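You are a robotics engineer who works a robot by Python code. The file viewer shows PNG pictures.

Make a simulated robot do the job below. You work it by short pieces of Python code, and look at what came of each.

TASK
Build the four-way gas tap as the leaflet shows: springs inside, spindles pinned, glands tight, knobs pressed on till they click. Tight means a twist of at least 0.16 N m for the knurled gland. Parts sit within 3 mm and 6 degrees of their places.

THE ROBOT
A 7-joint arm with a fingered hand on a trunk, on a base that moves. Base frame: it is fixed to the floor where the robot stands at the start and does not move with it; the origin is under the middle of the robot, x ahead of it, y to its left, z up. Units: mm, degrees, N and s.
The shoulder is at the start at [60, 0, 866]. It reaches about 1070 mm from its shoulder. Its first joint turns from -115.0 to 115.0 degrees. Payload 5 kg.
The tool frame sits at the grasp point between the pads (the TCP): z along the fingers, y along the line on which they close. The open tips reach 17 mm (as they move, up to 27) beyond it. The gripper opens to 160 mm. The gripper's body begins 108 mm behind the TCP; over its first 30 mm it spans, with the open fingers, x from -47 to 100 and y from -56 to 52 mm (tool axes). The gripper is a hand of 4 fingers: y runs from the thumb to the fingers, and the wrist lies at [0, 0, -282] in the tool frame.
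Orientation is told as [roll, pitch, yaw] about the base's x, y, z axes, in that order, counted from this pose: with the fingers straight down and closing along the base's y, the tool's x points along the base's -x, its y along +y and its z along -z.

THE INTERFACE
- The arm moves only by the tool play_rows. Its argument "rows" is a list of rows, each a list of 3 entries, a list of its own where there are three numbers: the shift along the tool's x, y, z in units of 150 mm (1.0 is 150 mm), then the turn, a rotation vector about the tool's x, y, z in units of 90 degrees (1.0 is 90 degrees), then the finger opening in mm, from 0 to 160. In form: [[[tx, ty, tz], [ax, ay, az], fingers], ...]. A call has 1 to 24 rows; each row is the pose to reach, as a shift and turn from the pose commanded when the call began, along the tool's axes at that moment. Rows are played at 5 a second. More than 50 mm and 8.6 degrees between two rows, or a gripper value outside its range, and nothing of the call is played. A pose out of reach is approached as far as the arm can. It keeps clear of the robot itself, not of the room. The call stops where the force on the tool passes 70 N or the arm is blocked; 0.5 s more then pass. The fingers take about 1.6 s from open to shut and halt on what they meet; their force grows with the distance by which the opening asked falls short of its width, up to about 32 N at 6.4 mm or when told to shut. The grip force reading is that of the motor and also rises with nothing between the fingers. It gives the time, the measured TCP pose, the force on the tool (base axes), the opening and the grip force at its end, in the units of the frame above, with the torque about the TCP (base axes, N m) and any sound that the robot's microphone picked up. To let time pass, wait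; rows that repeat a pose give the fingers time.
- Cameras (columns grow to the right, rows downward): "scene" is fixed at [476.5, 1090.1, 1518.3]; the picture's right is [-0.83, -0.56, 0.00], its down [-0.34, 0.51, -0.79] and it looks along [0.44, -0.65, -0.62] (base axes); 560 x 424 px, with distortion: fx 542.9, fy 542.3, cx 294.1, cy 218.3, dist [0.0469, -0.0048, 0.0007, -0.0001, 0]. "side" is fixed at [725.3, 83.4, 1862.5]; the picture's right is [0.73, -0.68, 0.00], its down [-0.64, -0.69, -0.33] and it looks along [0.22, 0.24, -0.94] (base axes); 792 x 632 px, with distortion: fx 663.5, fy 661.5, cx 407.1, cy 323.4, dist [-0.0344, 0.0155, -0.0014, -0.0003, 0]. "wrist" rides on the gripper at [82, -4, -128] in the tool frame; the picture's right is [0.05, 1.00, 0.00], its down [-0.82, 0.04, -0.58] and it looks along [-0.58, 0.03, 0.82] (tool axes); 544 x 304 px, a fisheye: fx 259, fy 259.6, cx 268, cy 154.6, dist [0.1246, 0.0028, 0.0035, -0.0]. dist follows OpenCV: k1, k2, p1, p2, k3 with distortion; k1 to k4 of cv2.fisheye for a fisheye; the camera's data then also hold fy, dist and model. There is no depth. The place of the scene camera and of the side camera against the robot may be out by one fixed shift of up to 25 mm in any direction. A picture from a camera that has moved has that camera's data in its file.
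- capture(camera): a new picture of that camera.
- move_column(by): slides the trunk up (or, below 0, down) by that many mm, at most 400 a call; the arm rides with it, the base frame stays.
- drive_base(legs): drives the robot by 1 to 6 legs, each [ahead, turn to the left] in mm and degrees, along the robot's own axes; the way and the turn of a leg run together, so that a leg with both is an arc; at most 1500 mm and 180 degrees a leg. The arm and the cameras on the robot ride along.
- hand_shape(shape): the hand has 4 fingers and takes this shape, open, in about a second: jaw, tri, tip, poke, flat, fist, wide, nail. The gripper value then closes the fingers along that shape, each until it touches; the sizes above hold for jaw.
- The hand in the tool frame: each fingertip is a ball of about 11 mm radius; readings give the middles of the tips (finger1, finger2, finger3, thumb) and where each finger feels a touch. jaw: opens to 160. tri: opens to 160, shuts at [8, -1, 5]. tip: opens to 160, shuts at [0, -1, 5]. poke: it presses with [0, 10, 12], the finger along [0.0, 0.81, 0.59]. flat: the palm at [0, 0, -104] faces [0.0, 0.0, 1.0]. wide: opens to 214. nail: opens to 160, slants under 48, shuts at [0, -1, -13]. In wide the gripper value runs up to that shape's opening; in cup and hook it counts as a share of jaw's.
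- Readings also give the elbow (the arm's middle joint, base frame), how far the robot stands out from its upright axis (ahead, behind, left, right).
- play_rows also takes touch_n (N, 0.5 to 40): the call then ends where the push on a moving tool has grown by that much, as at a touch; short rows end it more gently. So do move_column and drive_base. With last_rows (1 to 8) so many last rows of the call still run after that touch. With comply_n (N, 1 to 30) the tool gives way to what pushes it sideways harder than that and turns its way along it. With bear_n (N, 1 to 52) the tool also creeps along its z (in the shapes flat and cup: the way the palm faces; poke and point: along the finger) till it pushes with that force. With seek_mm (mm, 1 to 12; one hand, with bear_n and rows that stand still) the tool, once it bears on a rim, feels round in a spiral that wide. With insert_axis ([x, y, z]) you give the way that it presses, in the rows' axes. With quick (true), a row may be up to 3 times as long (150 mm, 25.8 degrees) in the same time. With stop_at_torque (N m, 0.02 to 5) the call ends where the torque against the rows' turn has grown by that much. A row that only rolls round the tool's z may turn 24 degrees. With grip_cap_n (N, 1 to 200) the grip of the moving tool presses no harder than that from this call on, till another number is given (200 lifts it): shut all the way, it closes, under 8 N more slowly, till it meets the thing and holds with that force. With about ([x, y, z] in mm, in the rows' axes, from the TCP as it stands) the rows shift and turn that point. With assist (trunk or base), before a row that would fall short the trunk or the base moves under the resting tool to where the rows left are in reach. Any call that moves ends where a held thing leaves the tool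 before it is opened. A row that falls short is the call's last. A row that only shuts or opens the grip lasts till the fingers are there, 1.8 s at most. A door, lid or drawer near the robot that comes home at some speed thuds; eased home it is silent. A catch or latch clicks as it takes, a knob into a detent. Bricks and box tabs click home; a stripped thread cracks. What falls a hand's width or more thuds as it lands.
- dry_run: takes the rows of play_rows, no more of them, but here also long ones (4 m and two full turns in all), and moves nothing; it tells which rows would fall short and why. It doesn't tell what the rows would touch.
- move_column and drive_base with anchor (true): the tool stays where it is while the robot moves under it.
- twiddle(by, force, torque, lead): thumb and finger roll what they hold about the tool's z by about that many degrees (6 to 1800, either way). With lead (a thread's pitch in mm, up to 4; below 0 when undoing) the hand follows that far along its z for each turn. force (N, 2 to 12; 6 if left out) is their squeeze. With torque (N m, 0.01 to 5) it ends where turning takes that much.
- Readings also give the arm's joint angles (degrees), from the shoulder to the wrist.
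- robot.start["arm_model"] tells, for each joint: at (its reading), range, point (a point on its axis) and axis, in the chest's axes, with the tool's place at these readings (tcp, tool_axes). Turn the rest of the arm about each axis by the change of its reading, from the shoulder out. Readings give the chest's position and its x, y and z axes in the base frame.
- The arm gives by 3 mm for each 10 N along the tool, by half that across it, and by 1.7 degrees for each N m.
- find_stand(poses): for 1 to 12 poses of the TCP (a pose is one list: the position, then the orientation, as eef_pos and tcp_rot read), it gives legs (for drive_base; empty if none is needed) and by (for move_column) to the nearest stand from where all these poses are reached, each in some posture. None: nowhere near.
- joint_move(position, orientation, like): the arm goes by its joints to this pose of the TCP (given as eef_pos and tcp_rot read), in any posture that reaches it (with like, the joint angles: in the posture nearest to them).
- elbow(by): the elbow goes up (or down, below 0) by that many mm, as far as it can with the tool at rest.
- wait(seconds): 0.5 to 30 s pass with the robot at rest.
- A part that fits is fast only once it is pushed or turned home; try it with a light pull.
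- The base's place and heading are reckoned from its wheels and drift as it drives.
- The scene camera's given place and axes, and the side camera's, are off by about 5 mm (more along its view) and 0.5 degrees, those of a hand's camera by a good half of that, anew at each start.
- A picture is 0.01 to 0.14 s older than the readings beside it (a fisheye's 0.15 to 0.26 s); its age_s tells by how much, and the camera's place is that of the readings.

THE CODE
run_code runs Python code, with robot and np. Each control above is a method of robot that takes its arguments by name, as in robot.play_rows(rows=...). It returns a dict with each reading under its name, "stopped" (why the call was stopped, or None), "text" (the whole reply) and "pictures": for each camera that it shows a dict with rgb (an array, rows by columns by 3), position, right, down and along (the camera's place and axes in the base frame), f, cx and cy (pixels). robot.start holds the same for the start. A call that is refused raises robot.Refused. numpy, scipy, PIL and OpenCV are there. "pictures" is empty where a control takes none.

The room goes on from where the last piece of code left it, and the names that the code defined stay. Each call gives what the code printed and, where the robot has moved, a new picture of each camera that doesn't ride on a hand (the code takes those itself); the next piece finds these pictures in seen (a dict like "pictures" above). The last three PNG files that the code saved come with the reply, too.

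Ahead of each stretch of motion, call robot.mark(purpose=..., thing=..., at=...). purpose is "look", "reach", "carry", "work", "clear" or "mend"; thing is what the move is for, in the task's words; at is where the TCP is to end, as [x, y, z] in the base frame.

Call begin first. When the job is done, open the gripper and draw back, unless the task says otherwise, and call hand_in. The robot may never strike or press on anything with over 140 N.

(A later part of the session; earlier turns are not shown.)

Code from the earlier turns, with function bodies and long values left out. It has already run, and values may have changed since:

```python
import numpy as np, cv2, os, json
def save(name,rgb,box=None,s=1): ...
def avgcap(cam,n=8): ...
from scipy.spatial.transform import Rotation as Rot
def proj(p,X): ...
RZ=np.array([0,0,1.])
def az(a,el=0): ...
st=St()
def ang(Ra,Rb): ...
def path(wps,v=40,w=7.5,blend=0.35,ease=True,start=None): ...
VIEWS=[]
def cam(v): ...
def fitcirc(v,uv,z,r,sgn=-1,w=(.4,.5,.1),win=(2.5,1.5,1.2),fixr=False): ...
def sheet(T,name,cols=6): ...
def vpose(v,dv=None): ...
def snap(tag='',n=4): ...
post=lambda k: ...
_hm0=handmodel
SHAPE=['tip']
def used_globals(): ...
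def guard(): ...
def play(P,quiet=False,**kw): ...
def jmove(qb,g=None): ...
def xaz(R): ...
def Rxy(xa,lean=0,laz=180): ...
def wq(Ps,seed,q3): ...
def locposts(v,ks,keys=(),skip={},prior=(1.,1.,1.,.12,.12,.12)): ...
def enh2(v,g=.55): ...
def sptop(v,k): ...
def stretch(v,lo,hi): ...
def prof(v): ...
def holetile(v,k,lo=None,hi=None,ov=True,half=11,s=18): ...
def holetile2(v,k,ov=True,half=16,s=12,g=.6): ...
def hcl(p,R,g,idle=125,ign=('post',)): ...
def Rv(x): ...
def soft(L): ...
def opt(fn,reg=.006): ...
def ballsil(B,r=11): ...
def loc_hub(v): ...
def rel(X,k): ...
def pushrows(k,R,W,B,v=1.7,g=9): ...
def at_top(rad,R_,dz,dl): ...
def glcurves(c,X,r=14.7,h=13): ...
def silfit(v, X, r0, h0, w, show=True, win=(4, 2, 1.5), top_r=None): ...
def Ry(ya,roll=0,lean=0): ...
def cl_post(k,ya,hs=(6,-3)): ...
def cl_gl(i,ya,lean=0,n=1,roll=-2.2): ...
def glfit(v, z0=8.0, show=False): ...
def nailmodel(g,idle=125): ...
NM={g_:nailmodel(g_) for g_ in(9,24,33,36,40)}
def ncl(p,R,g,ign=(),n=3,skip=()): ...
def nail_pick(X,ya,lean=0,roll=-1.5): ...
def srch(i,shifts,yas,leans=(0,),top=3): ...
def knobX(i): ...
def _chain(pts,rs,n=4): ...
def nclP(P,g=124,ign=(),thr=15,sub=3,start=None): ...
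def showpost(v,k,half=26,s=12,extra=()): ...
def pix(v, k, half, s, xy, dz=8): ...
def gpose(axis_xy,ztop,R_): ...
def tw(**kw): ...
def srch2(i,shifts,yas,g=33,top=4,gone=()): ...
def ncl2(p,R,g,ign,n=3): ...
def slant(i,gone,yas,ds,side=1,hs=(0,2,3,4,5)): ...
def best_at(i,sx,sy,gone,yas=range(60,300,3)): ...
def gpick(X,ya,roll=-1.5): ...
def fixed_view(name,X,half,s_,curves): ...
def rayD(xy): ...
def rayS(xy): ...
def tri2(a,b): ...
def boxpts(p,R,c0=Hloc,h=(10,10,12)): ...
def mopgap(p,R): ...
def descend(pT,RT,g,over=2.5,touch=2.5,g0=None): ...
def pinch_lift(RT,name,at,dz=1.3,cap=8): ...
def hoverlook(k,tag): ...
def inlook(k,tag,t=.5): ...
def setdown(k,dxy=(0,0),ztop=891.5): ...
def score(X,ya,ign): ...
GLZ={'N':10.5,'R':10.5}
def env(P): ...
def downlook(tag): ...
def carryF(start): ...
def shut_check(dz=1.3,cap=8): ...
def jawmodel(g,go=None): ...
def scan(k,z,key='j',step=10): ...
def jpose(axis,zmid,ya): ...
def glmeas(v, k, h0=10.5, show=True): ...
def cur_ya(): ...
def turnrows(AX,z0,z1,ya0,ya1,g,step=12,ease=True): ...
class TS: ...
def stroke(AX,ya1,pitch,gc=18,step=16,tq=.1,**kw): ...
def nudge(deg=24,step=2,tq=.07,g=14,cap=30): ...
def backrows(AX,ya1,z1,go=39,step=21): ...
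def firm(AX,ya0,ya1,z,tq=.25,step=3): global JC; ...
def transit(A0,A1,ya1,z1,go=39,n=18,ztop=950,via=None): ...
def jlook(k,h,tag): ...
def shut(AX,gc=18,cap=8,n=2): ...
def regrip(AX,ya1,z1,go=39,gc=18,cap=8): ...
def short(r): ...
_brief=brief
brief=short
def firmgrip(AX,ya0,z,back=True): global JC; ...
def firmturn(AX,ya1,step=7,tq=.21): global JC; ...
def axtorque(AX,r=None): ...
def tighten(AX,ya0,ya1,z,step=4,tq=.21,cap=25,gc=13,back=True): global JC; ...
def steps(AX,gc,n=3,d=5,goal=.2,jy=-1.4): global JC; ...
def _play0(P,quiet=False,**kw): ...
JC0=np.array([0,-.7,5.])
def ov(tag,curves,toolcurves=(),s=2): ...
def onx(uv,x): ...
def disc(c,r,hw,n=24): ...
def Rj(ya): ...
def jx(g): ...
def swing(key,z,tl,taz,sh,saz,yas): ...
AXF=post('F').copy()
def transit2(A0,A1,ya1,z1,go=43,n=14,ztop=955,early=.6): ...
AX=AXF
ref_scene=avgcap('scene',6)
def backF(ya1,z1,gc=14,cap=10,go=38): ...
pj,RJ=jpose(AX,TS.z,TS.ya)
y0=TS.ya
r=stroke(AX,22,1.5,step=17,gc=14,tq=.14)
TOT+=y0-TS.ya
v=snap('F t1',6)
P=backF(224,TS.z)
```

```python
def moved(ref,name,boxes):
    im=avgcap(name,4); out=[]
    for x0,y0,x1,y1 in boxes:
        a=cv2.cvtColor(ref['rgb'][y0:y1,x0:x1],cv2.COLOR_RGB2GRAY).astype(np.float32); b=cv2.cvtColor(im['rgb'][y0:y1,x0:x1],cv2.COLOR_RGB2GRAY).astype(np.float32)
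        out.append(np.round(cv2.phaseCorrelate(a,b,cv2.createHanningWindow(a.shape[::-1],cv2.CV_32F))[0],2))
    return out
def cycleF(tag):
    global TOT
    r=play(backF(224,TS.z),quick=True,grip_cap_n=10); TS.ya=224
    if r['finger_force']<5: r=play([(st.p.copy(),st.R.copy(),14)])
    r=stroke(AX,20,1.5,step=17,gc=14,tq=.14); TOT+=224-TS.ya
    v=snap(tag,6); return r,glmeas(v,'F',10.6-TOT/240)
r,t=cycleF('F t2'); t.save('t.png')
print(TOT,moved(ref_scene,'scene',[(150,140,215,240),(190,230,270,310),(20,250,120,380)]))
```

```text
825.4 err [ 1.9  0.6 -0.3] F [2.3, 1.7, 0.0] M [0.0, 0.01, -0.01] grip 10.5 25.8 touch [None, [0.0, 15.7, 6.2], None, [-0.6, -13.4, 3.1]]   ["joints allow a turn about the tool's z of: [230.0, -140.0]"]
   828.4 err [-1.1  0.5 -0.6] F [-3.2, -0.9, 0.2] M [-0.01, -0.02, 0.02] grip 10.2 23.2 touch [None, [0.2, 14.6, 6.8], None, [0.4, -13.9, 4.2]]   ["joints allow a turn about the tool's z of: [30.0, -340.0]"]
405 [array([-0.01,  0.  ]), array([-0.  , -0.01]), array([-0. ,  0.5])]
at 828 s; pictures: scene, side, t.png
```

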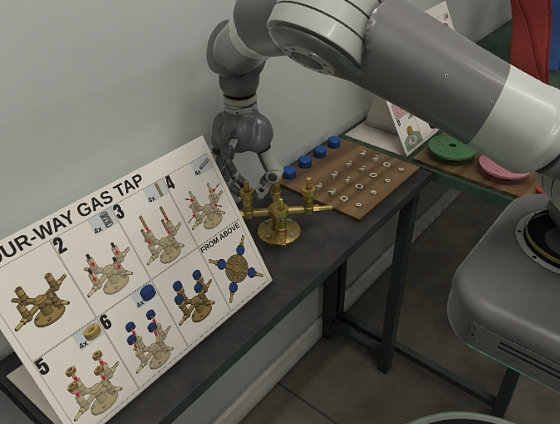

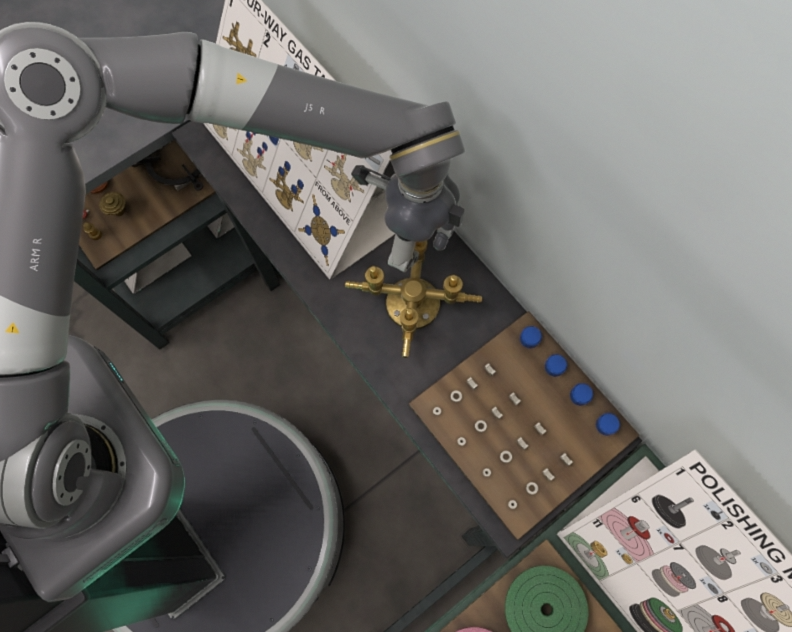

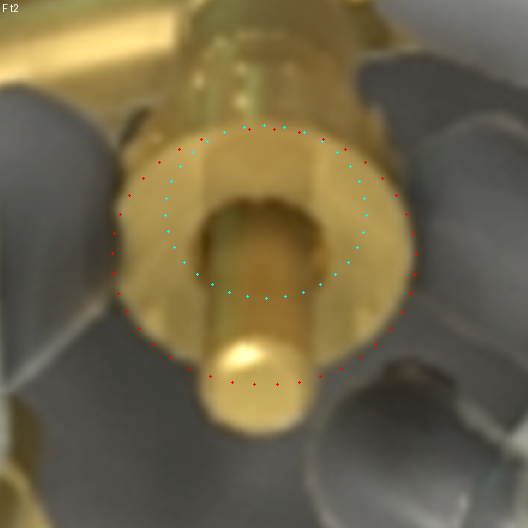

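```python
T=[]
for i in range(5):
    r,t=cycleF(f'F t{3+i}'); T.append(t)
    if r['stopped']: break
sheet(T[-3:],'t.png',3); print(TOT,TS.z,moved(ref_scene,'scene',[(150,140,214,240),(190,230,270,310)]))
```

```text
833.5 err [ 1.1  0.7 -1.4] F [2.5, 1.9, -0.3] M [0.03, -0.01, -0.01] grip 9.9 24.2 touch [None, [-0.2, 14.8, 5.8], None, [0.6, -13.6, 2.2]]   ["joints allow a turn about the tool's z of: [230.0, -140.0]"]
   836.5 err [-1.1  0.3 -0.2] F [-2.9, 0.7, 0.7] M [0.03, -0.01, 0.02] grip 10.1 22.2 touch [None, [-0.5, 15.5, 6.5], None, [1.3, -14.5, 4.1]]   ["joints allow a turn about the tool's z of: [30.0, -340.0]"]
   841.1 err [ 2.2  0.6 -0.6] F [2.1, 1.1, -0.1] M [-0.02, 0.01, -0.03] grip 9.9 25.0 touch [None, [0.1, 15.2, 6.2], None, [-1.2, -13.9, 5.3]]   ["joints allow a turn about the tool's z of: [230.0, -140.0]"]
   844.1 err [-1.5  1.  -0.3] F [-4.5, -1.1, 2.0] M [-0.03, 0.0, -0.01] grip 10.6 23.4 touch [None, [0.5, 14.5, 7.2], None, [0.0, -14.3, 4.8]]   ["joints allow a turn about the tool's z of: [30.0, -340.0]"]
   849.0 err [0.1 0.9 2.8] F [1.4, 0.8, 0.0] M [0.0, -0.04, -0.01] grip 10.5 24.4 touch [None, [-0.9, 14.1, 5.6], None, [0.2, -15.3, 4.3]]   ["joints allow a turn about the tool's z of: [230.0, -140.0]"]
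   852.0 err [-1.   0.   0.5] F [-3.4, 0.0, -0.1] M [0.02, -0.04, 0.02] grip 9.9 21.8 touch [None, [0.3, 15.2, 6.2], None, [0.3, -13.8, 4.1]]   ["joints allow a turn about the tool's z of: [30.0, -340.0]"]
   856.7 err [1.3 0.9 1. ] F [3.0, 1.7, 0.4] M [0.01, -0.02, -0.03] grip 9.7 24.1 touch [None, [0.4, 14.3, 5.8], None, [-1.6, -13.4, 3.7]]   ["joints allow a turn about the tool's z of: [230.0, -140.0]"]
   859.7 err [-0.8 -1.1  0.1] F [-3.8, -0.5, 0.6] M [-0.02, -0.01, 0.01] grip 10.4 21.7 touch [None, [0.1, 15.3, 7.1], None, [0.4, -14.5, 3.9]]   ["joints allow a turn about the tool's z of: [30.0, -340.0]"]
   864.3 err [ 1.3  1.9 -1.3] F [2.5, 1.7, 1.1] M [-0.07, 0.01, 0.02] grip 10.0 24.5 touch [None, [-0.8, 16.0, 5.8], None, [-0.5, -12.9, 4.3]]   ["joints allow a turn about the tool's z of: [230.0, -140.0]"]
   867.3 err [-0.5  0.  -0.2] F [-4.1, 0.1, 0.4] M [0.03, -0.05, 0.05] grip 9.9 23.7 touch [None, [0.6, 15.1, 6.3], None, [-0.8, -13.8, 4.1]]   ["joints allow a turn about the tool's z of: [30.0, -340.0]"]
1425 882.6624999999999 [array([0.02, 0.01]), array([-0.  , -0.01])]
at 867 s; pictures: scene, side, t.png
```

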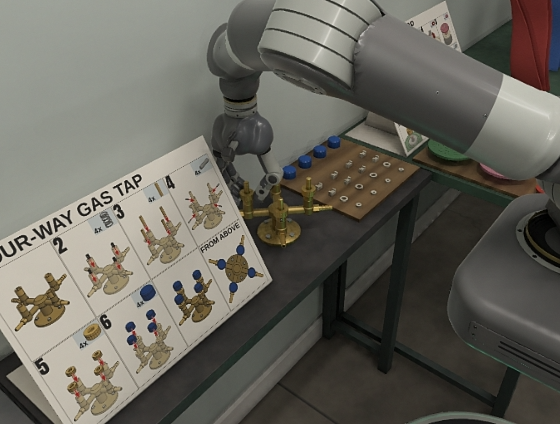

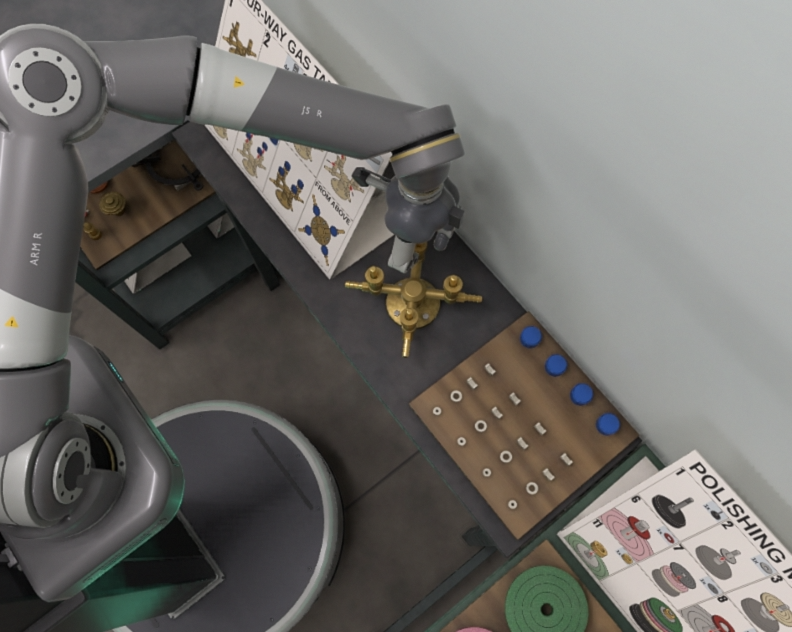

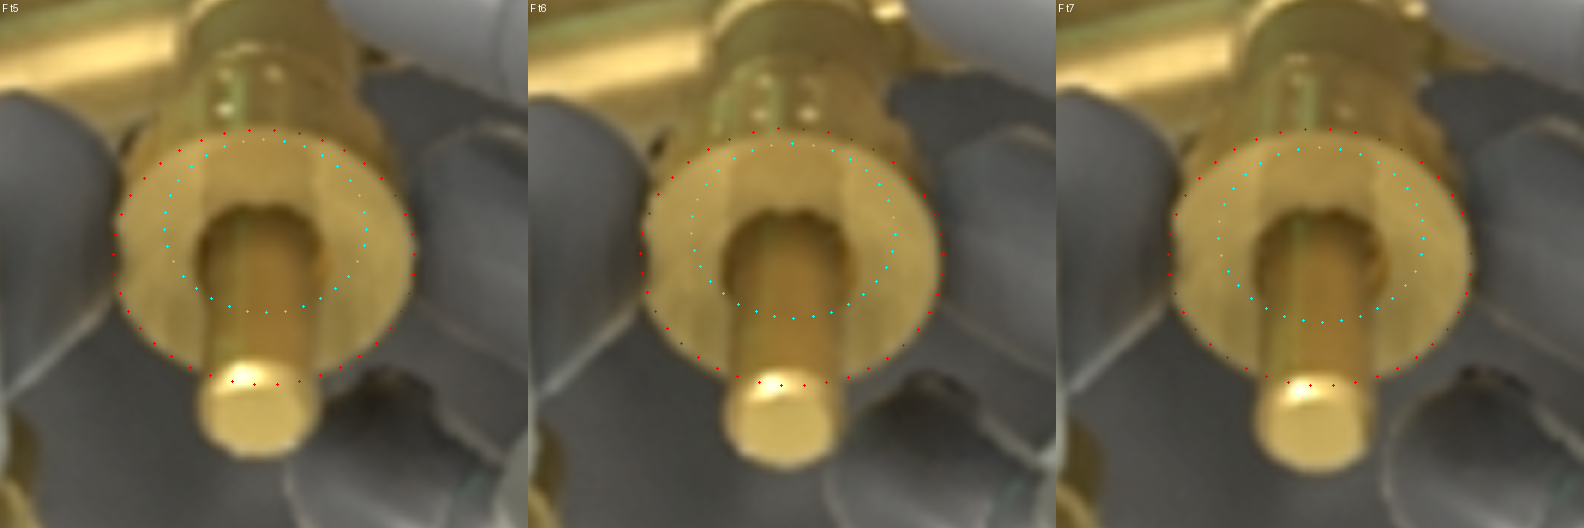

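```python
st.p=st.p+[.3,.4,0]
r=play(backF(225,882.4,gc=13,cap=26),quick=True,grip_cap_n=26); TS.ya,TS.z=225,882.4
for i in range(3):
    if r['finger_force']>21: break
    r=play([(st.p.copy(),st.R.copy(),13)]*2)
print('before',axtorque(AX))
r=stroke(AX,146,1.5,gc=13,step=4.5,tq=.21); print('after',axtorque(AX)); _brief(r)
```

```text
872.0 err [ 3.   2.4 -1.2] F [6.3, 5.1, 0.0] M [-0.04, 0.02, 0.02] grip 25.6 22.2 touch [None, [0.0, 17.4, 5.2], None, [0.6, -12.3, 3.3]]   ["joints allow a turn about the tool's z of: [230.0, -130.0]"]
before (np.float64(0.017), array([-0.4,  3.1]))
[resync] [ 4.11  1.19 -0.37]
   875.4 err [0. 0. 0.] F [5.2, 0.5, 0.0] M [0.0, 0.08, 0.17] grip 26.0 18.5 touch [None, [0.0, 17.8, 6.4], None, [0.6, -10.9, 3.2]] stopped in row 11: the torque grew by the amount asked; the commanded pose is now the measured one  ["joints allow a turn about the tool's z of: [190.0, -180.0]"]
stopped at ya 182.0
after (np.float64(0.164), array([1.4, 3.6]))
clock: 875.4 | eef_pos: [1056.4, 386.3, 886.7] | tcp_rot: [0.0, 0.2, 92.0] | force: [5.2, 0.5, 0.0] | moment: [0.0, 0.08, 0.17] | grip_width: 18.5 | finger_force: 26.0 | fingertips: [[29.1, 9.3, 2.3], [-0.1, 24.6, 6.6], [-29.2, 8.2, 1.9], [0.5, -20.4, 2.8]] | touch: [-, [0.0, 17.8, 6.4], -, [0.6, -10.9, 3.2]] | joint angles: [-41.6, 54.1, -56.4, 96.9, -109.3, -69.0, -20.5] | joints allow a turn about the tool's z of: [190.0, -180.0] | stopped in row 11: the torque grew by the amount asked; the commanded pose is now the measured one
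at 875 s; pictures: scene, side
```

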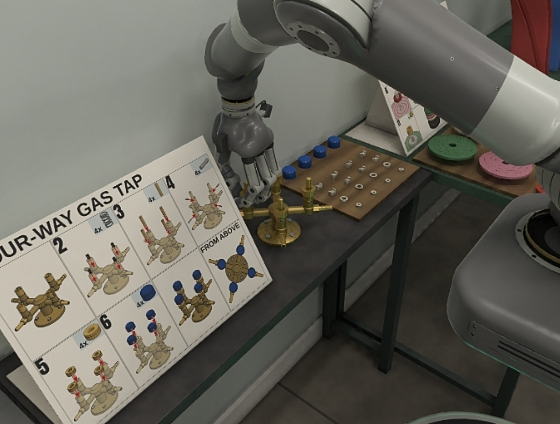

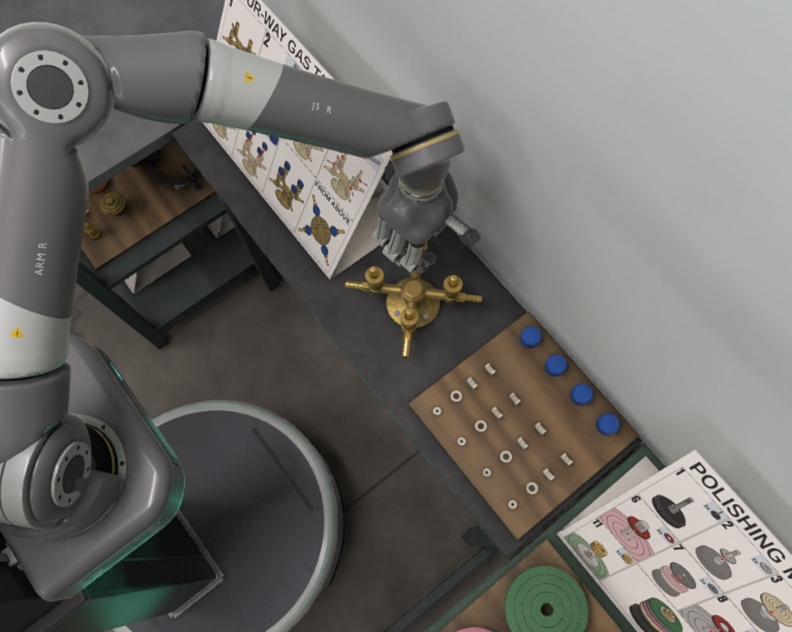

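```python
GLZ['F']=4.6
def tipm(g,state):
    nm,C,r=_hm0(g,[125]); nm=np.array(nm); keep=nm!='idle'; N_=list(nm[keep]); CC=[C[keep]]; rr=[r[keep]]
    ch={'out':[[(125,-15),(111,-36),(85.6,-67),(45,-100)]],'in':[[(95,5),(90,-21),(73,-57),(43,-100)]],'mid':[[(110,-4),(101,-28),(79,-62),(44,-100)]]}
    for s_ in state:
        for pts in ch[s_]:
            for sx in(-30,30):
                c,r2=_chain([(sx,a,b) for a,b in pts],[11,12.5,14,13],5); CC.append(c); rr.append(r2); N_+=['idle']*len(c)
                d=np.concatenate([disc([sx,*pts[1]],11,10.3,16),disc([sx,*pts[2]],11.6,11,16)]); CC.append(d); rr.append(np.zeros(len(d))); N_+=['idle']*len(d)
    d=np.concatenate([disc([0,-65.6+.3*(43-g),-52.3],13.6,13.5,16),disc([0,-33.2-(g-15)/145*55.4,-17],12,11.7,16)]); CC.append(d); rr.append(np.zeros(len(d))); N_+=['thumb']*len(d)
    d=disc([0,36.3+(g-15)/145*48.7,-13.5],10.5,10.3,16); CC.append(d); rr.append(np.zeros(len(d))); N_+=['fing']*len(d)
    N_+=['cam']; CC.append(np.array([[91,-5.8,-141.5]])); rr.append([15.])
    return np.array(N_),np.concatenate(CC),np.concatenate(rr)
NM['to']=tipm(38,['out']); NM['ti']=tipm(27,['in']); NM['ta']=tipm(38,['out','mid','in'])
for k,yas in(('F',range(204,236,2)),('R',range(204,246,3)),('N',range(190,251,6))):
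    for key_ in('ta','ti'):
        o=[]
        for ya in yas:
            R_=Ry(ya); c_=ncl(np.r_[post(k)[:2],882.6]-R_@JC0,R_,key_,ign=('post'+k,),n=1)[0]; o.append(f'{ya}:{c_[0]:.0f}'+(c_[1][-5:] if c_[0]<9 else ''))
        print(k,key_,' '.join(o))
```

```text
F ta 204:-13postN 206:-16postN 208:-13postN 210:-9postN 212:-7postN 214:-4postN 216:-1postN 218:3postN 220:7postN 222:3postN 224:-0postN 226:-4postN 228:-7postN 230:-8postN 232:-12postN 234:-16postN
F ti 204:-5postL 206:-2postL 208:-0postN 210:1postN 212:4postN 214:6postN 216:9postN 218:12 220:15 222:12 224:9 226:6postN 228:4postN 230:2postN 232:-0postN 234:-2postR
R ta 204:-5postN 207:-1postN 210:4postN 213:8postN 216:13 219:17 222:18 225:15 228:12 231:10 234:7-wall 237:5-wall 240:3-wall 243:2-wall
R ti 204:-5postN 207:-1postN 210:4postN 213:8postN 216:13 219:17 222:18 225:15 228:12 231:10 234:7-wall 237:5-wall 240:3-wall 243:2-wall
N ta 190:16 196:20 202:23 208:22 214:22 220:22 226:22 232:22 238:23 244:20 250:16
N ti 190:18 196:21 202:25 208:24 214:24 220:24 226:24 232:24 238:25 244:21 250:18
at 875 s; pictures: none, as the robot has not moved
```

```python
robot.mark(purpose='clear',thing='gland on post F',at=[1053,385,948])
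TS.ya=cur_ya()%360; p0_=st.p.copy(); pj,_=jpose(AX,887,TS.ya)
P=[(p0_,st.R.copy(),40)]+path([(pj,Ry(TS.ya+2),40),(*jpose(AX,943,220),40)],v=30,w=8,start=(p0_,st.R.copy(),40)); nclP(P,g='jx',thr=10)
r=play(P,grip_cap_n=200)
r=robot.hand_shape(shape='tip'); st.r=r; SHAPE[0]='tip'; st.g=160; brief(r)
robot.mark(purpose='reach',thing='gland on post F',at=[1053,385,888])
pj,RJ=jpose(AX,882.6,220)
P=[(np.r_[pj[:2],z],RJ,g) for z,g in[(947,135),(945,110),(942,85),(937,62),(931,45),(925,38)]]
r=play(P)
v=jlook('F',4.6,'F tip hover'); print(r['fingertips'])
```

```text
ncl: [('tipF-postF', (0.2, 0)), ('box-leaflet', (9.7, 0))]
   879.0 err [-0.9 -0.7  0.2] F [-0.2, -0.4, -0.2] M [-0.01, -0.01, 0.02] grip 0.0 39.3 touch None   ["joints allow a turn about the tool's z of: [220.0, -140.0]"]
   879.9 err [-1.  -0.6  0. ] F [1.2, 0.1, 0.4] M [-0.01, 0.0, -0.02] grip 0.1 159.8 touch None   []
   881.6 err [-1.8 -0.2  0.6] F [0.1, 0.6, -0.3] M [0.0, -0.01, 0.01] grip 0.0 69.2 touch None   ["joints allow a turn about the tool's z of: [230.0, -140.0]"]
true-cmd [-1.15 -0.33  1.53] [ 0.16 -0.22 -0.73]
[[29.7, 124.6, -14.7], [0.3, 37.3, 6.0], [-30.6, 125.1, -15.5], [-0.1, -54.8, 3.7]]
at 882 s; pictures: scene, side, t.png, w.png
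```

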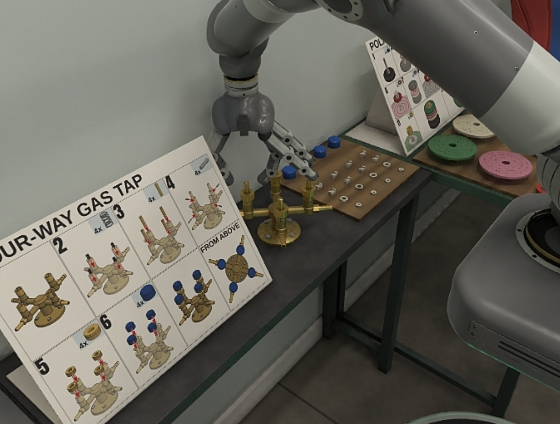

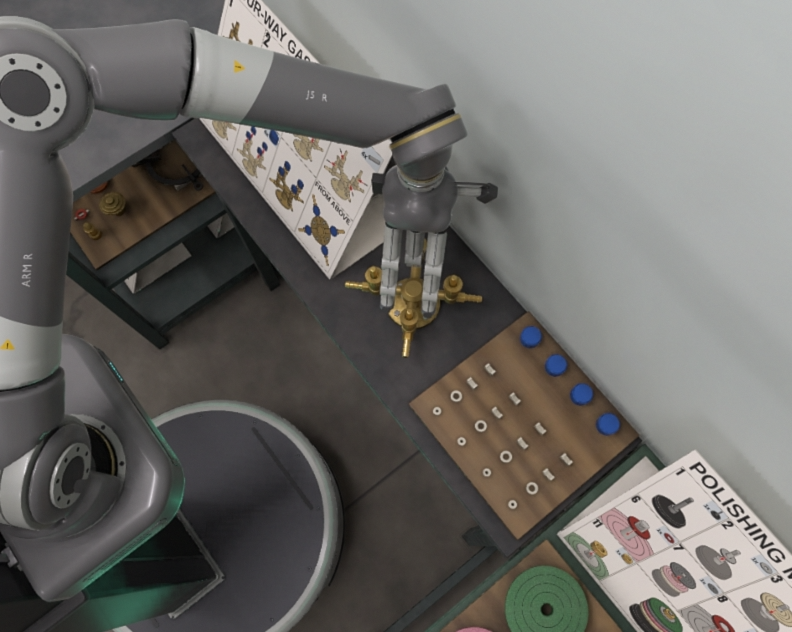

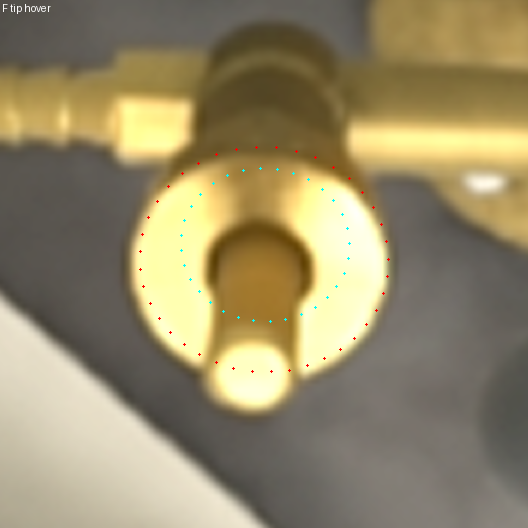

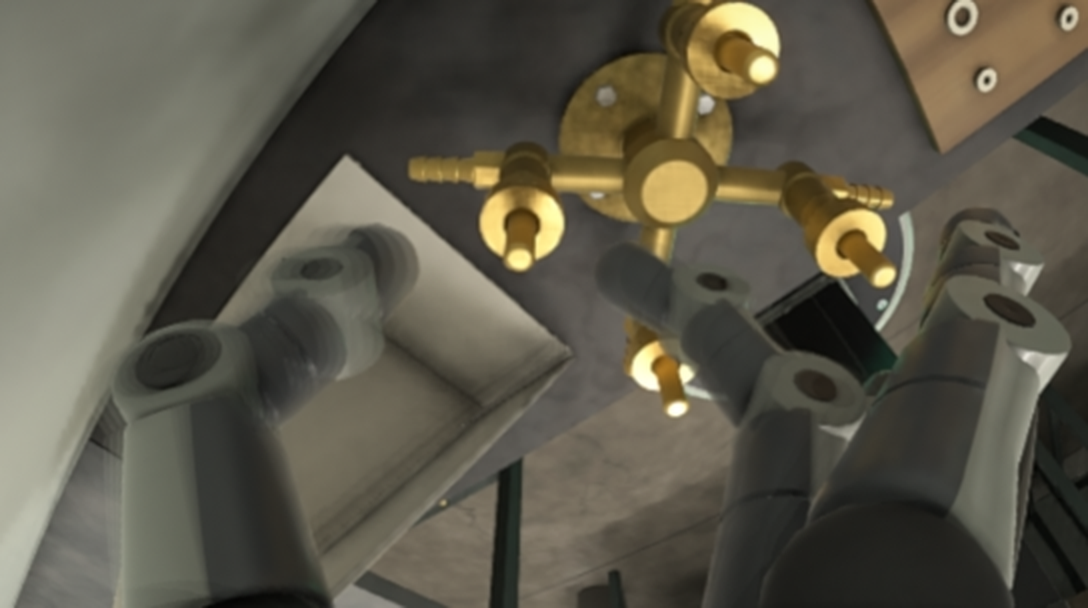

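```python
st.p=st.p+[-1.3,-.7,1.0]
JC0=np.array([0,-1.2,5.]); JC=JC0.copy()
TS.ya,TS.z=221.8,882.6
pj,RJ=jpose(AX,TS.z,TS.ya)
P=[(np.r_[pj[:2],z],RJ,37) for z in(917,907,898,891,pj[2])]
r=play(P)
robot.mark(purpose='work',thing='gland on post F',at=pj.tolist())
def tipshut(cap=26,gc=8):
    r=play([(st.p.copy(),st.R.copy(),gc)]*3,grip_cap_n=cap)
    for i in range(2):
        if r['finger_force']>cap-4: break
        r=play([(st.p.copy(),st.R.copy(),gc)]*2)
    print(r['fingertips'],axtorque(AX)); return r
r=tipshut()
v=jlook('F',4.6,'F tip shut')
```

```text
883.7 err [-0.8 -0.4 -0.8] F [-0.7, 0.0, -0.4] M [0.01, -0.02, -0.01] grip 0.0 36.6 touch None   ["joints allow a turn about the tool's z of: [230.0, -140.0]"]
   885.4 err [ 0.8  0.5 -0.6] F [2.0, 1.0, 0.4] M [0.0, -0.01, -0.03] grip 25.6 25.3 touch [None, [0.6, 12.9, 5.1], None, [-1.1, -16.1, 3.7]]   ["joints allow a turn about the tool's z of: [230.0, -140.0]"]
[[30.5, 101.8, -0.4], [0.2, 21.1, 5.3], [-29.8, 99.6, 3.1], [0.4, -24.7, 4.6]] (np.float64(-0.03), array([-0.2, -0.2]))
true-cmd [ 0.01  0.37 -0.79] [ 0.18 -0.07 -0.65]
at 885 s; pictures: scene, side, t.png, w.png
```

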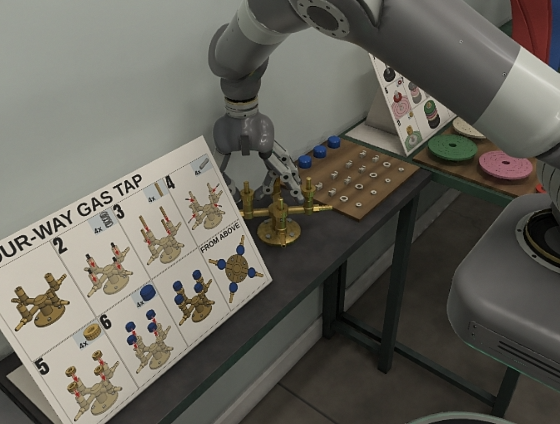

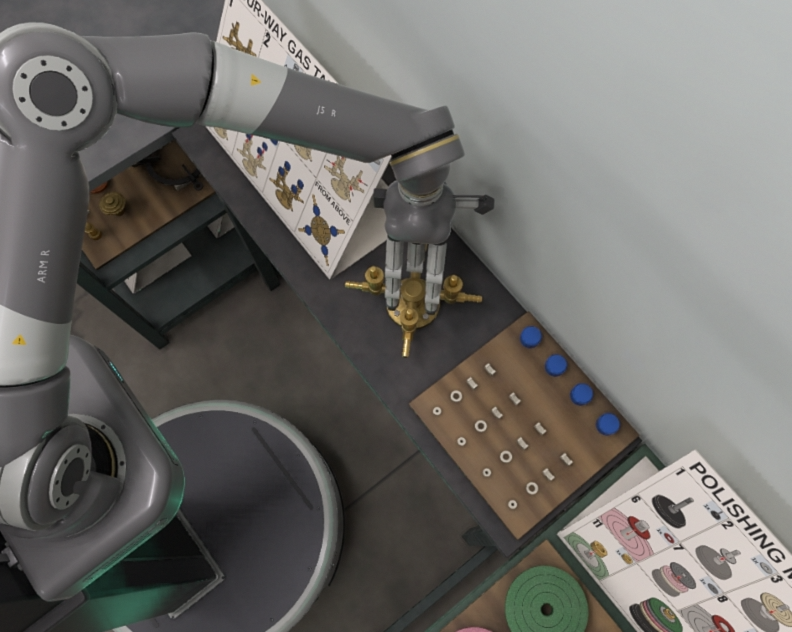

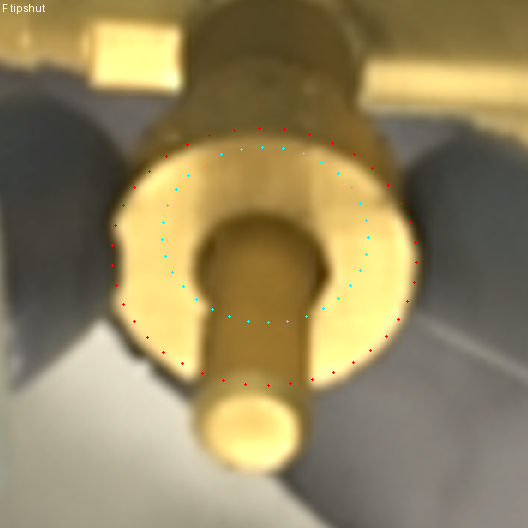

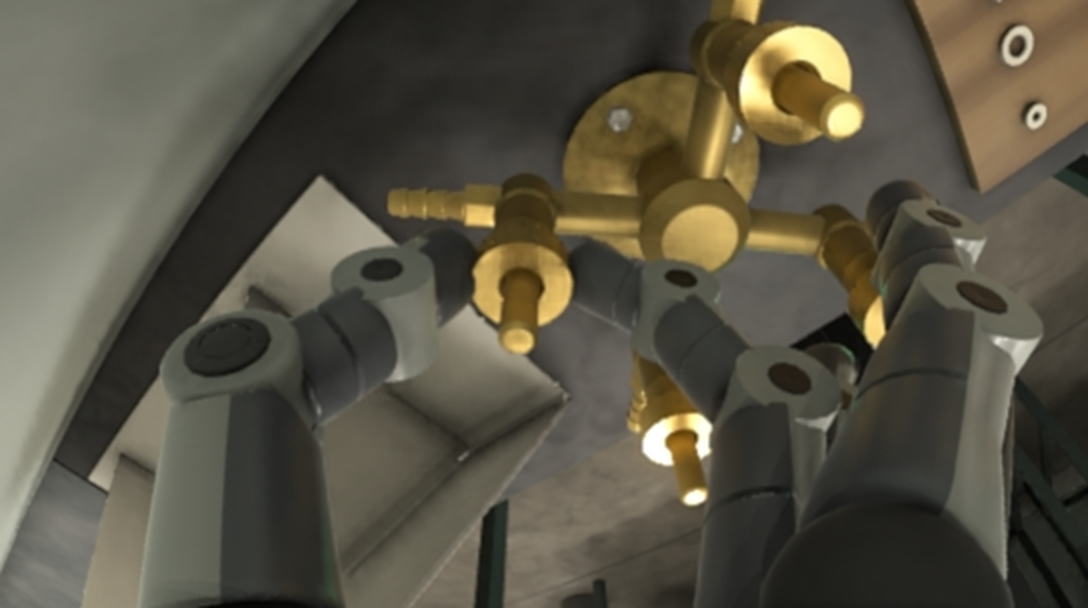

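```python
r=stroke(AX,212.8,1.5,gc=8,step=1.8,tq=.25); print('after',axtorque(AX)); _brief(r)
```

```text
887.1 err [ 0.8  0.8 -0.5] F [2.0, 1.6, 0.2] M [-0.05, 0.0, 0.24] grip 26.2 25.3 touch [None, [0.0, 12.9, 5.1], None, [-0.6, -14.3, 4.0]]   ["joints allow a turn about the tool's z of: [220.0, -150.0]"]
after (np.float64(0.239), array([ 0.3, -0.1]))
clock: 887.1 | eef_pos: [1052.7, 384.9, 887.1] | tcp_rot: [0.2, -0.1, 123.1] | force: [2.0, 1.6, 0.2] | moment: [-0.05, 0.0, 0.24] | grip_width: 25.3 | finger_force: 26.2 | fingertips: [[30.1, 95.2, 4.9], [0.2, 21.1, 5.3], [-30.1, 97.4, 4.0], [0.4, -24.7, 4.6]] | touch: [-, [0.0, 12.9, 5.1], -, [-0.6, -14.3, 4.0]] | joint angles: [-39.7, 51.7, -52.9, 97.6, -113.5, -66.4, -50.7] | joints allow a turn about the tool's z of: [220.0, -150.0]
at 887 s; pictures: scene, side
```

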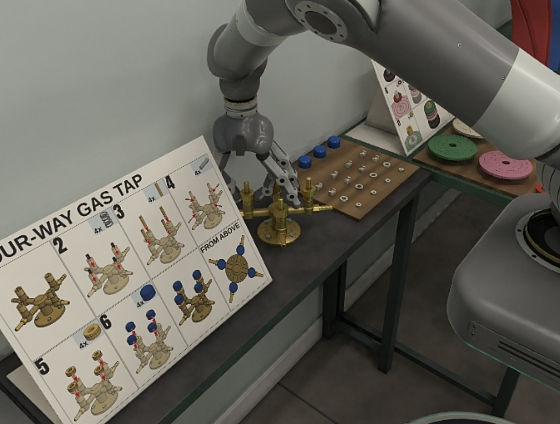

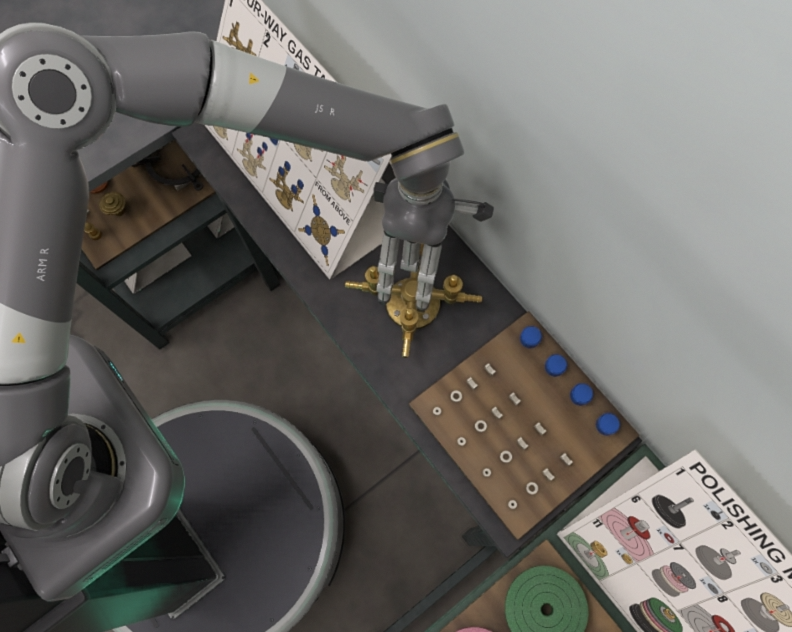

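```python
robot.mark(purpose='clear',thing='gland on post F',at=[1053,385,945])
r=play([(st.p.copy(),st.R.copy(),8)],grip_cap_n=2)
AXN=post('N').copy()
P0=[(*jpose(AX,882.8,216.5),38),(*jpose(AX,884,220.5),38),(*jpose(AX,889,220.5),38)]
pN_,RN_=jpose(AXN,882.6,214)
P1=path([(*jpose(AX,946,220.5),38),(*jpose(AXN,946,214),38),(pN_,RN_,38)],v=30,w=8,start=P0[-1],blend=.3)
nclP(P1,g='to',thr=10,start=P0[-1])
if r['finger_force']<8:
    robot.mark(purpose='reach',thing='gland on post N',at=pN_.tolist())
    r=play(P0+P1,grip_cap_n=200); AX=AXN; TS.ya,TS.z=214,882.6
    v=jlook('N',4.5,'N tip')
```

```text
887.8 err [ 0.5  0.8 -0.1] F [2.5, 2.1, 0.3] M [-0.04, 0.0, 0.11] grip 5.5 25.6 touch [None, [0.1, 13.1, 6.1], None, [-0.6, -16.2, 4.0]]   ["joints allow a turn about the tool's z of: [220.0, -150.0]"]
ncl: [('tipT-postN', (3.7, 9)), ('tipT-postF', (5.1, 0)), ('tipF-postF', (7.1, 0)), ('tipF-postN', (7.5, 8))]
   890.8 err [-0.9  0.6 -1.7] F [-0.1, 0.5, -0.2] M [0.02, -0.02, 0.0] grip 0.1 37.5 touch None   ["joints allow a turn about the tool's z of: [240.0, -130.0]"]
true-cmd [-1.29  0.92 -1.  ] [-0.07  0.2  -0.55]
at 891 s; pictures: scene, side, t.png, w.png
```

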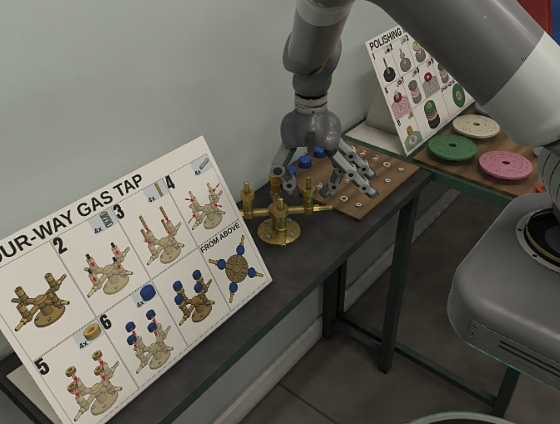

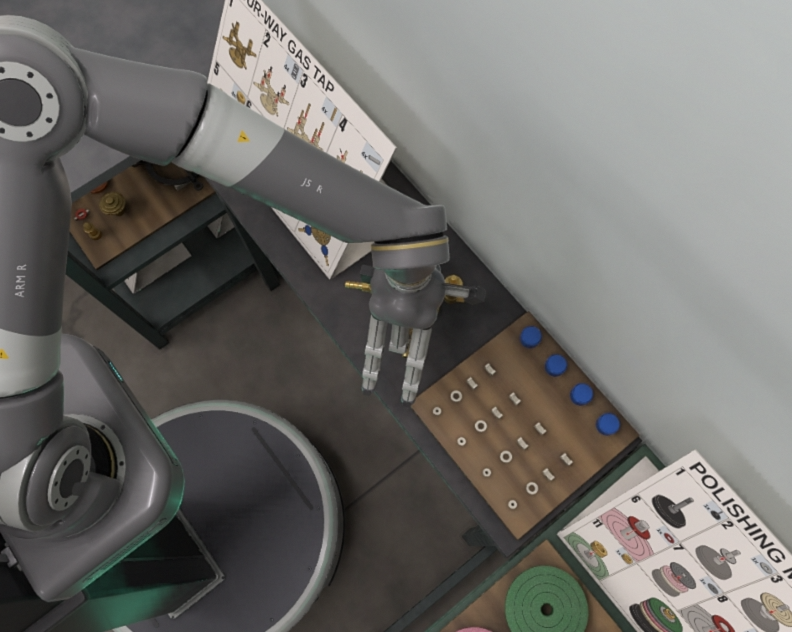

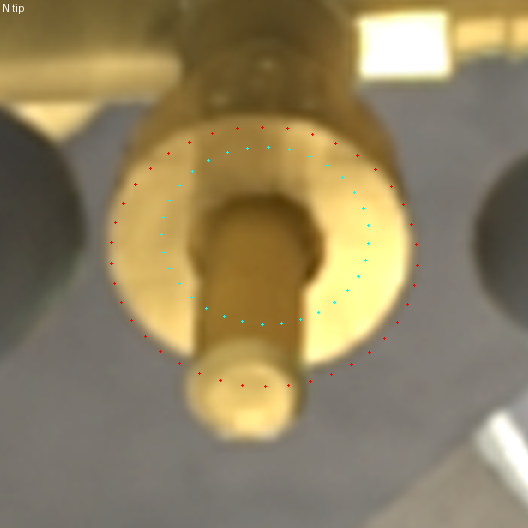

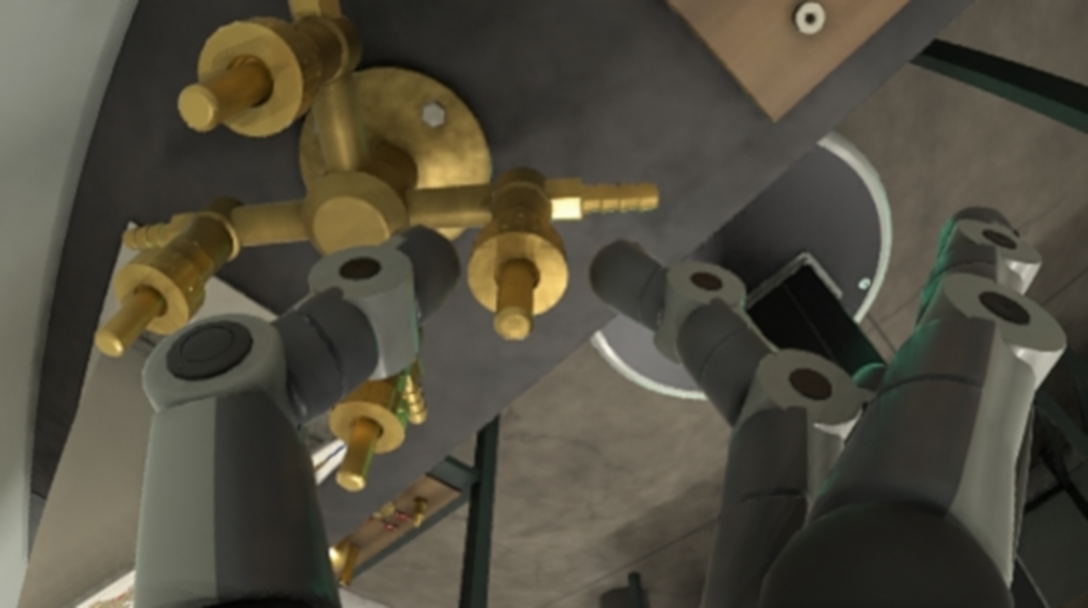

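```python
r=robot.wait(seconds=.5); st.r=r
v=jlook('N',4.5,'N tip2')
def gl_in_tool(v,k,h=4.5):
    p_,R_=vpose(v); uv=proj(cam(v),post(k)+[0,0,h])[0]
    X,rr,e,n,uv=fitcirc(v,uv,884+h,14.42,w=(.5,.5,0),win=(4,2,1.5),fixr=True); return X,R_.T@(X-p_),n,uv
print(gl_in_tool(v,'N')); print(gl_in_tool([x for x in VIEWS if x['tag']=='F tip shut'][-1],'F'))
```

```text
true-cmd [-1.14  1.1  -0.66] [-0.12  0.14 -0.54]
(array([957.99, 306.04, 888.5 ]), array([ 0.5 , -2.28, -1.57]), np.int64(43), array([258.47, 141.43]))
(array([1052.55,  385.63,  888.5 ]), array([-0.64, -1.32, -1.69]), np.int64(38), array([260.09, 143.32]))
at 891 s; pictures: scene, side, t.png, w.png
```

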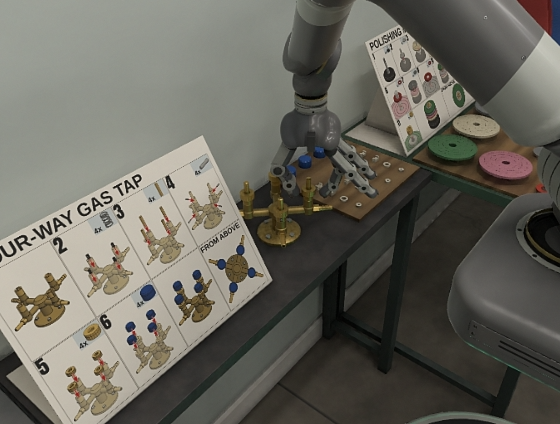

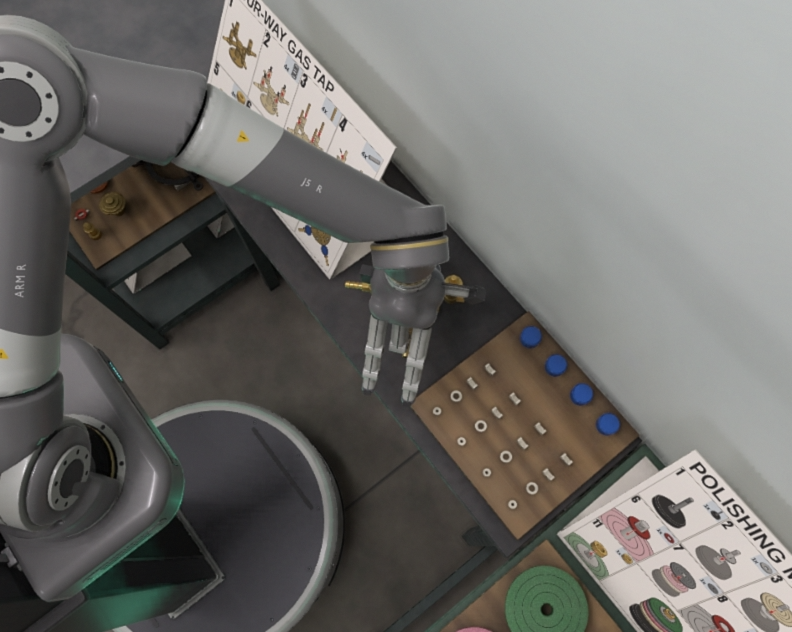

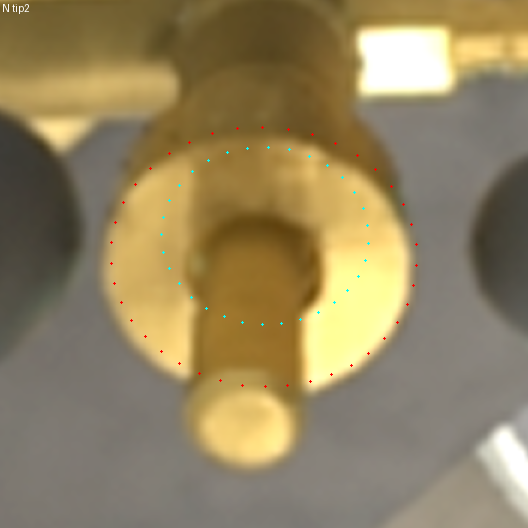

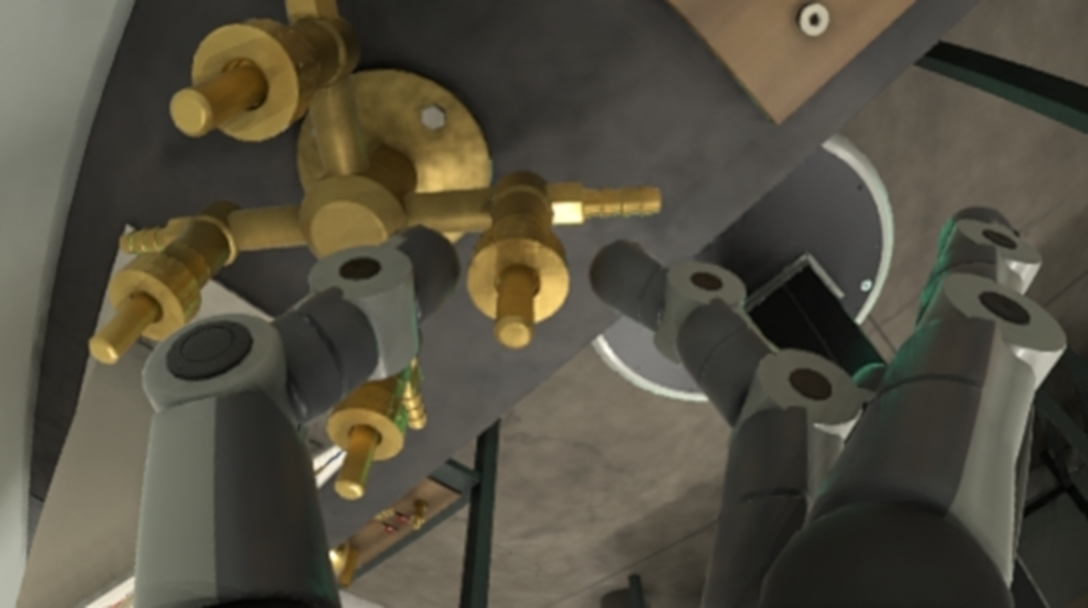

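```python
st.p=st.p+[-1.0,-.2,-.6]
robot.mark(purpose='work',thing='gland on post N',at=pN_.tolist())
def snug(AX,ya1,tq=.24):
    pj,RJ=jpose(AX,TS.z,TS.ya)
    r=play([(pj,RJ,33),(pj,RJ,8),(pj,RJ,8),(pj,RJ,8)],grip_cap_n=26)
    for i in range(2):
        if r['finger_force']>22: break
        r=play([(pj,RJ,8)]*2)
    print('before',axtorque(AX)); y0=TS.ya
    r=stroke(AX,ya1,1.5,gc=8,step=1.8,tq=tq); print('turned',round(y0-TS.ya,1),'after',axtorque(AX)); _brief(r); return r
r=snug(AX,194)
```

```text
893.0 err [-0.5  1.7 -1.5] F [-0.3, 0.7, 0.1] M [-0.02, 0.03, 0.01] grip 25.3 27.0 touch [None, [0.3, 12.7, 4.9], None, [1.0, -15.3, 2.9]]   ["joints allow a turn about the tool's z of: [240.0, -130.0]"]
before (np.float64(0.01), array([ 1.7, -0.7]))
[resync] [-0.08  1.32 -1.22]
   896.2 err [0. 0. 0.] F [-1.7, -1.3, -0.3] M [-0.05, 0.03, 0.21] grip 26.6 26.9 touch [None, [0.5, 12.8, 4.9], None, [0.2, -15.1, 2.7]] stopped in row 9: the torque grew by the amount asked; the commanded pose is now the measured one  ["joints allow a turn about the tool's z of: [230.0, -140.0]"]
stopped at ya 201.59982546698618
turned 12.4 after (np.float64(0.213), array([ 1.4, -0.8]))
clock: 896.2 | eef_pos: [956.7, 305.8, 886.3] | tcp_rot: [0.1, 0.1, 111.6] | force: [-1.7, -1.3, -0.3] | moment: [-0.05, 0.03, 0.21] | grip_width: 26.9 | finger_force: 26.6 | fingertips: [[30.6, 94.6, 5.2], [0.1, 20.9, 4.6], [-29.9, 99.2, 2.3], [0.1, -25.0, 3.5]] | touch: [-, [0.5, 12.8, 4.9], -, [0.2, -15.1, 2.7]] | joint angles: [-38.8, 45.5, -58.0, 114.6, -112.8, -59.1, -58.0] | joints allow a turn about the tool's z of: [230.0, -140.0] | stopped in row 9: the torque grew by the amount asked; the commanded pose is now the measured one
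at 896 s; pictures: scene, side
```

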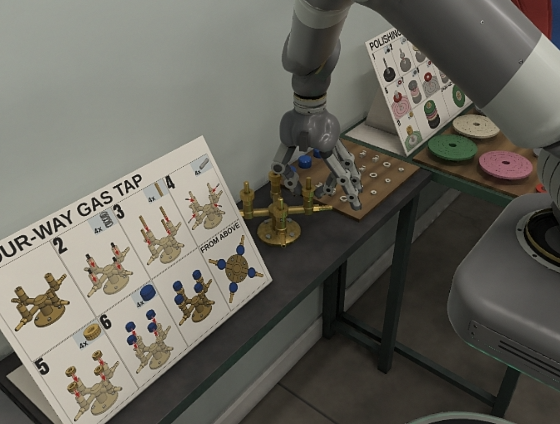

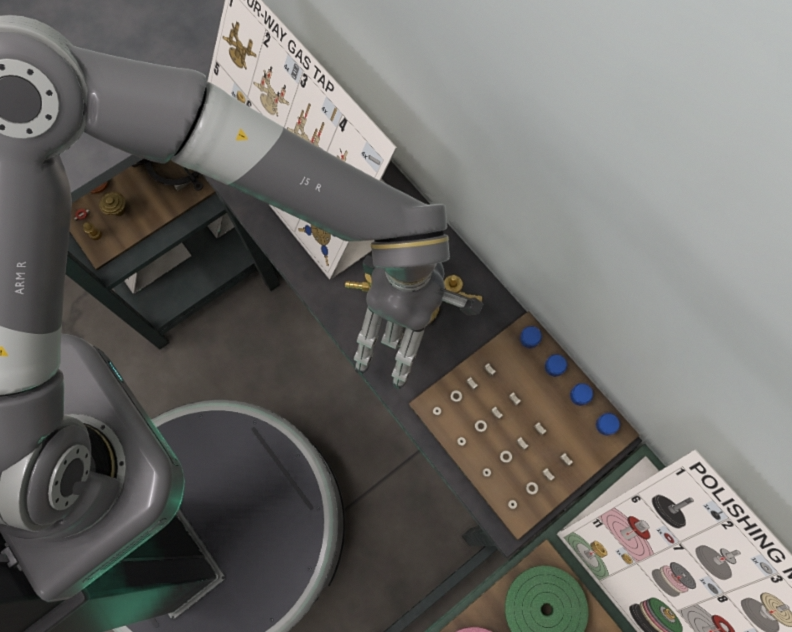

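```python
AXR=post('R').copy(); pR_,RR_=jpose(AXR,882.6,229.5)
robot.mark(purpose='reach',thing='gland on post R',at=pR_.tolist())
P0=[(st.p.copy(),st.R.copy(),39)]
P1=path([(*jpose(AX,946,208),39),(*jpose(AXR,946,228),39),(pR_+RZ*12,RR_,39),(pR_,RR_,39)],v=28,w=8,start=P0[-1],blend=.3)
nclP(P1,g='to',thr=10,start=P0[-1])
r=play(P0+P1,grip_cap_n=200); AX=AXR; TS.ya,TS.z=229.5,882.6
r=robot.wait(seconds=.5); st.r=r
v=jlook('R',4.5,'R tip'); print(gl_in_tool(v,'R'))
```

```text
ncl: [('tipT-postR', (3.7, 9)), ('tipF-postN', (4.0, 0)), ('tipF-postR', (6.5, 8))]
   899.8 err [1.2 0.5 2.2] F [0.3, -0.1, -0.1] M [0.0, -0.03, 0.0] grip 0.0 39.3 touch None   ["joints allow a turn about the tool's z of: [250.0, -120.0]"]
true-cmd [0.86 0.87 1.74] [ 0.22  0.17 -0.67]
(array([1045.39,  299.45,  888.5 ]), array([-1.49, -1.66,  0.85]), np.int64(43), array([259.56, 142.12]))
at 900 s; pictures: scene, side, t.png, w.png
```

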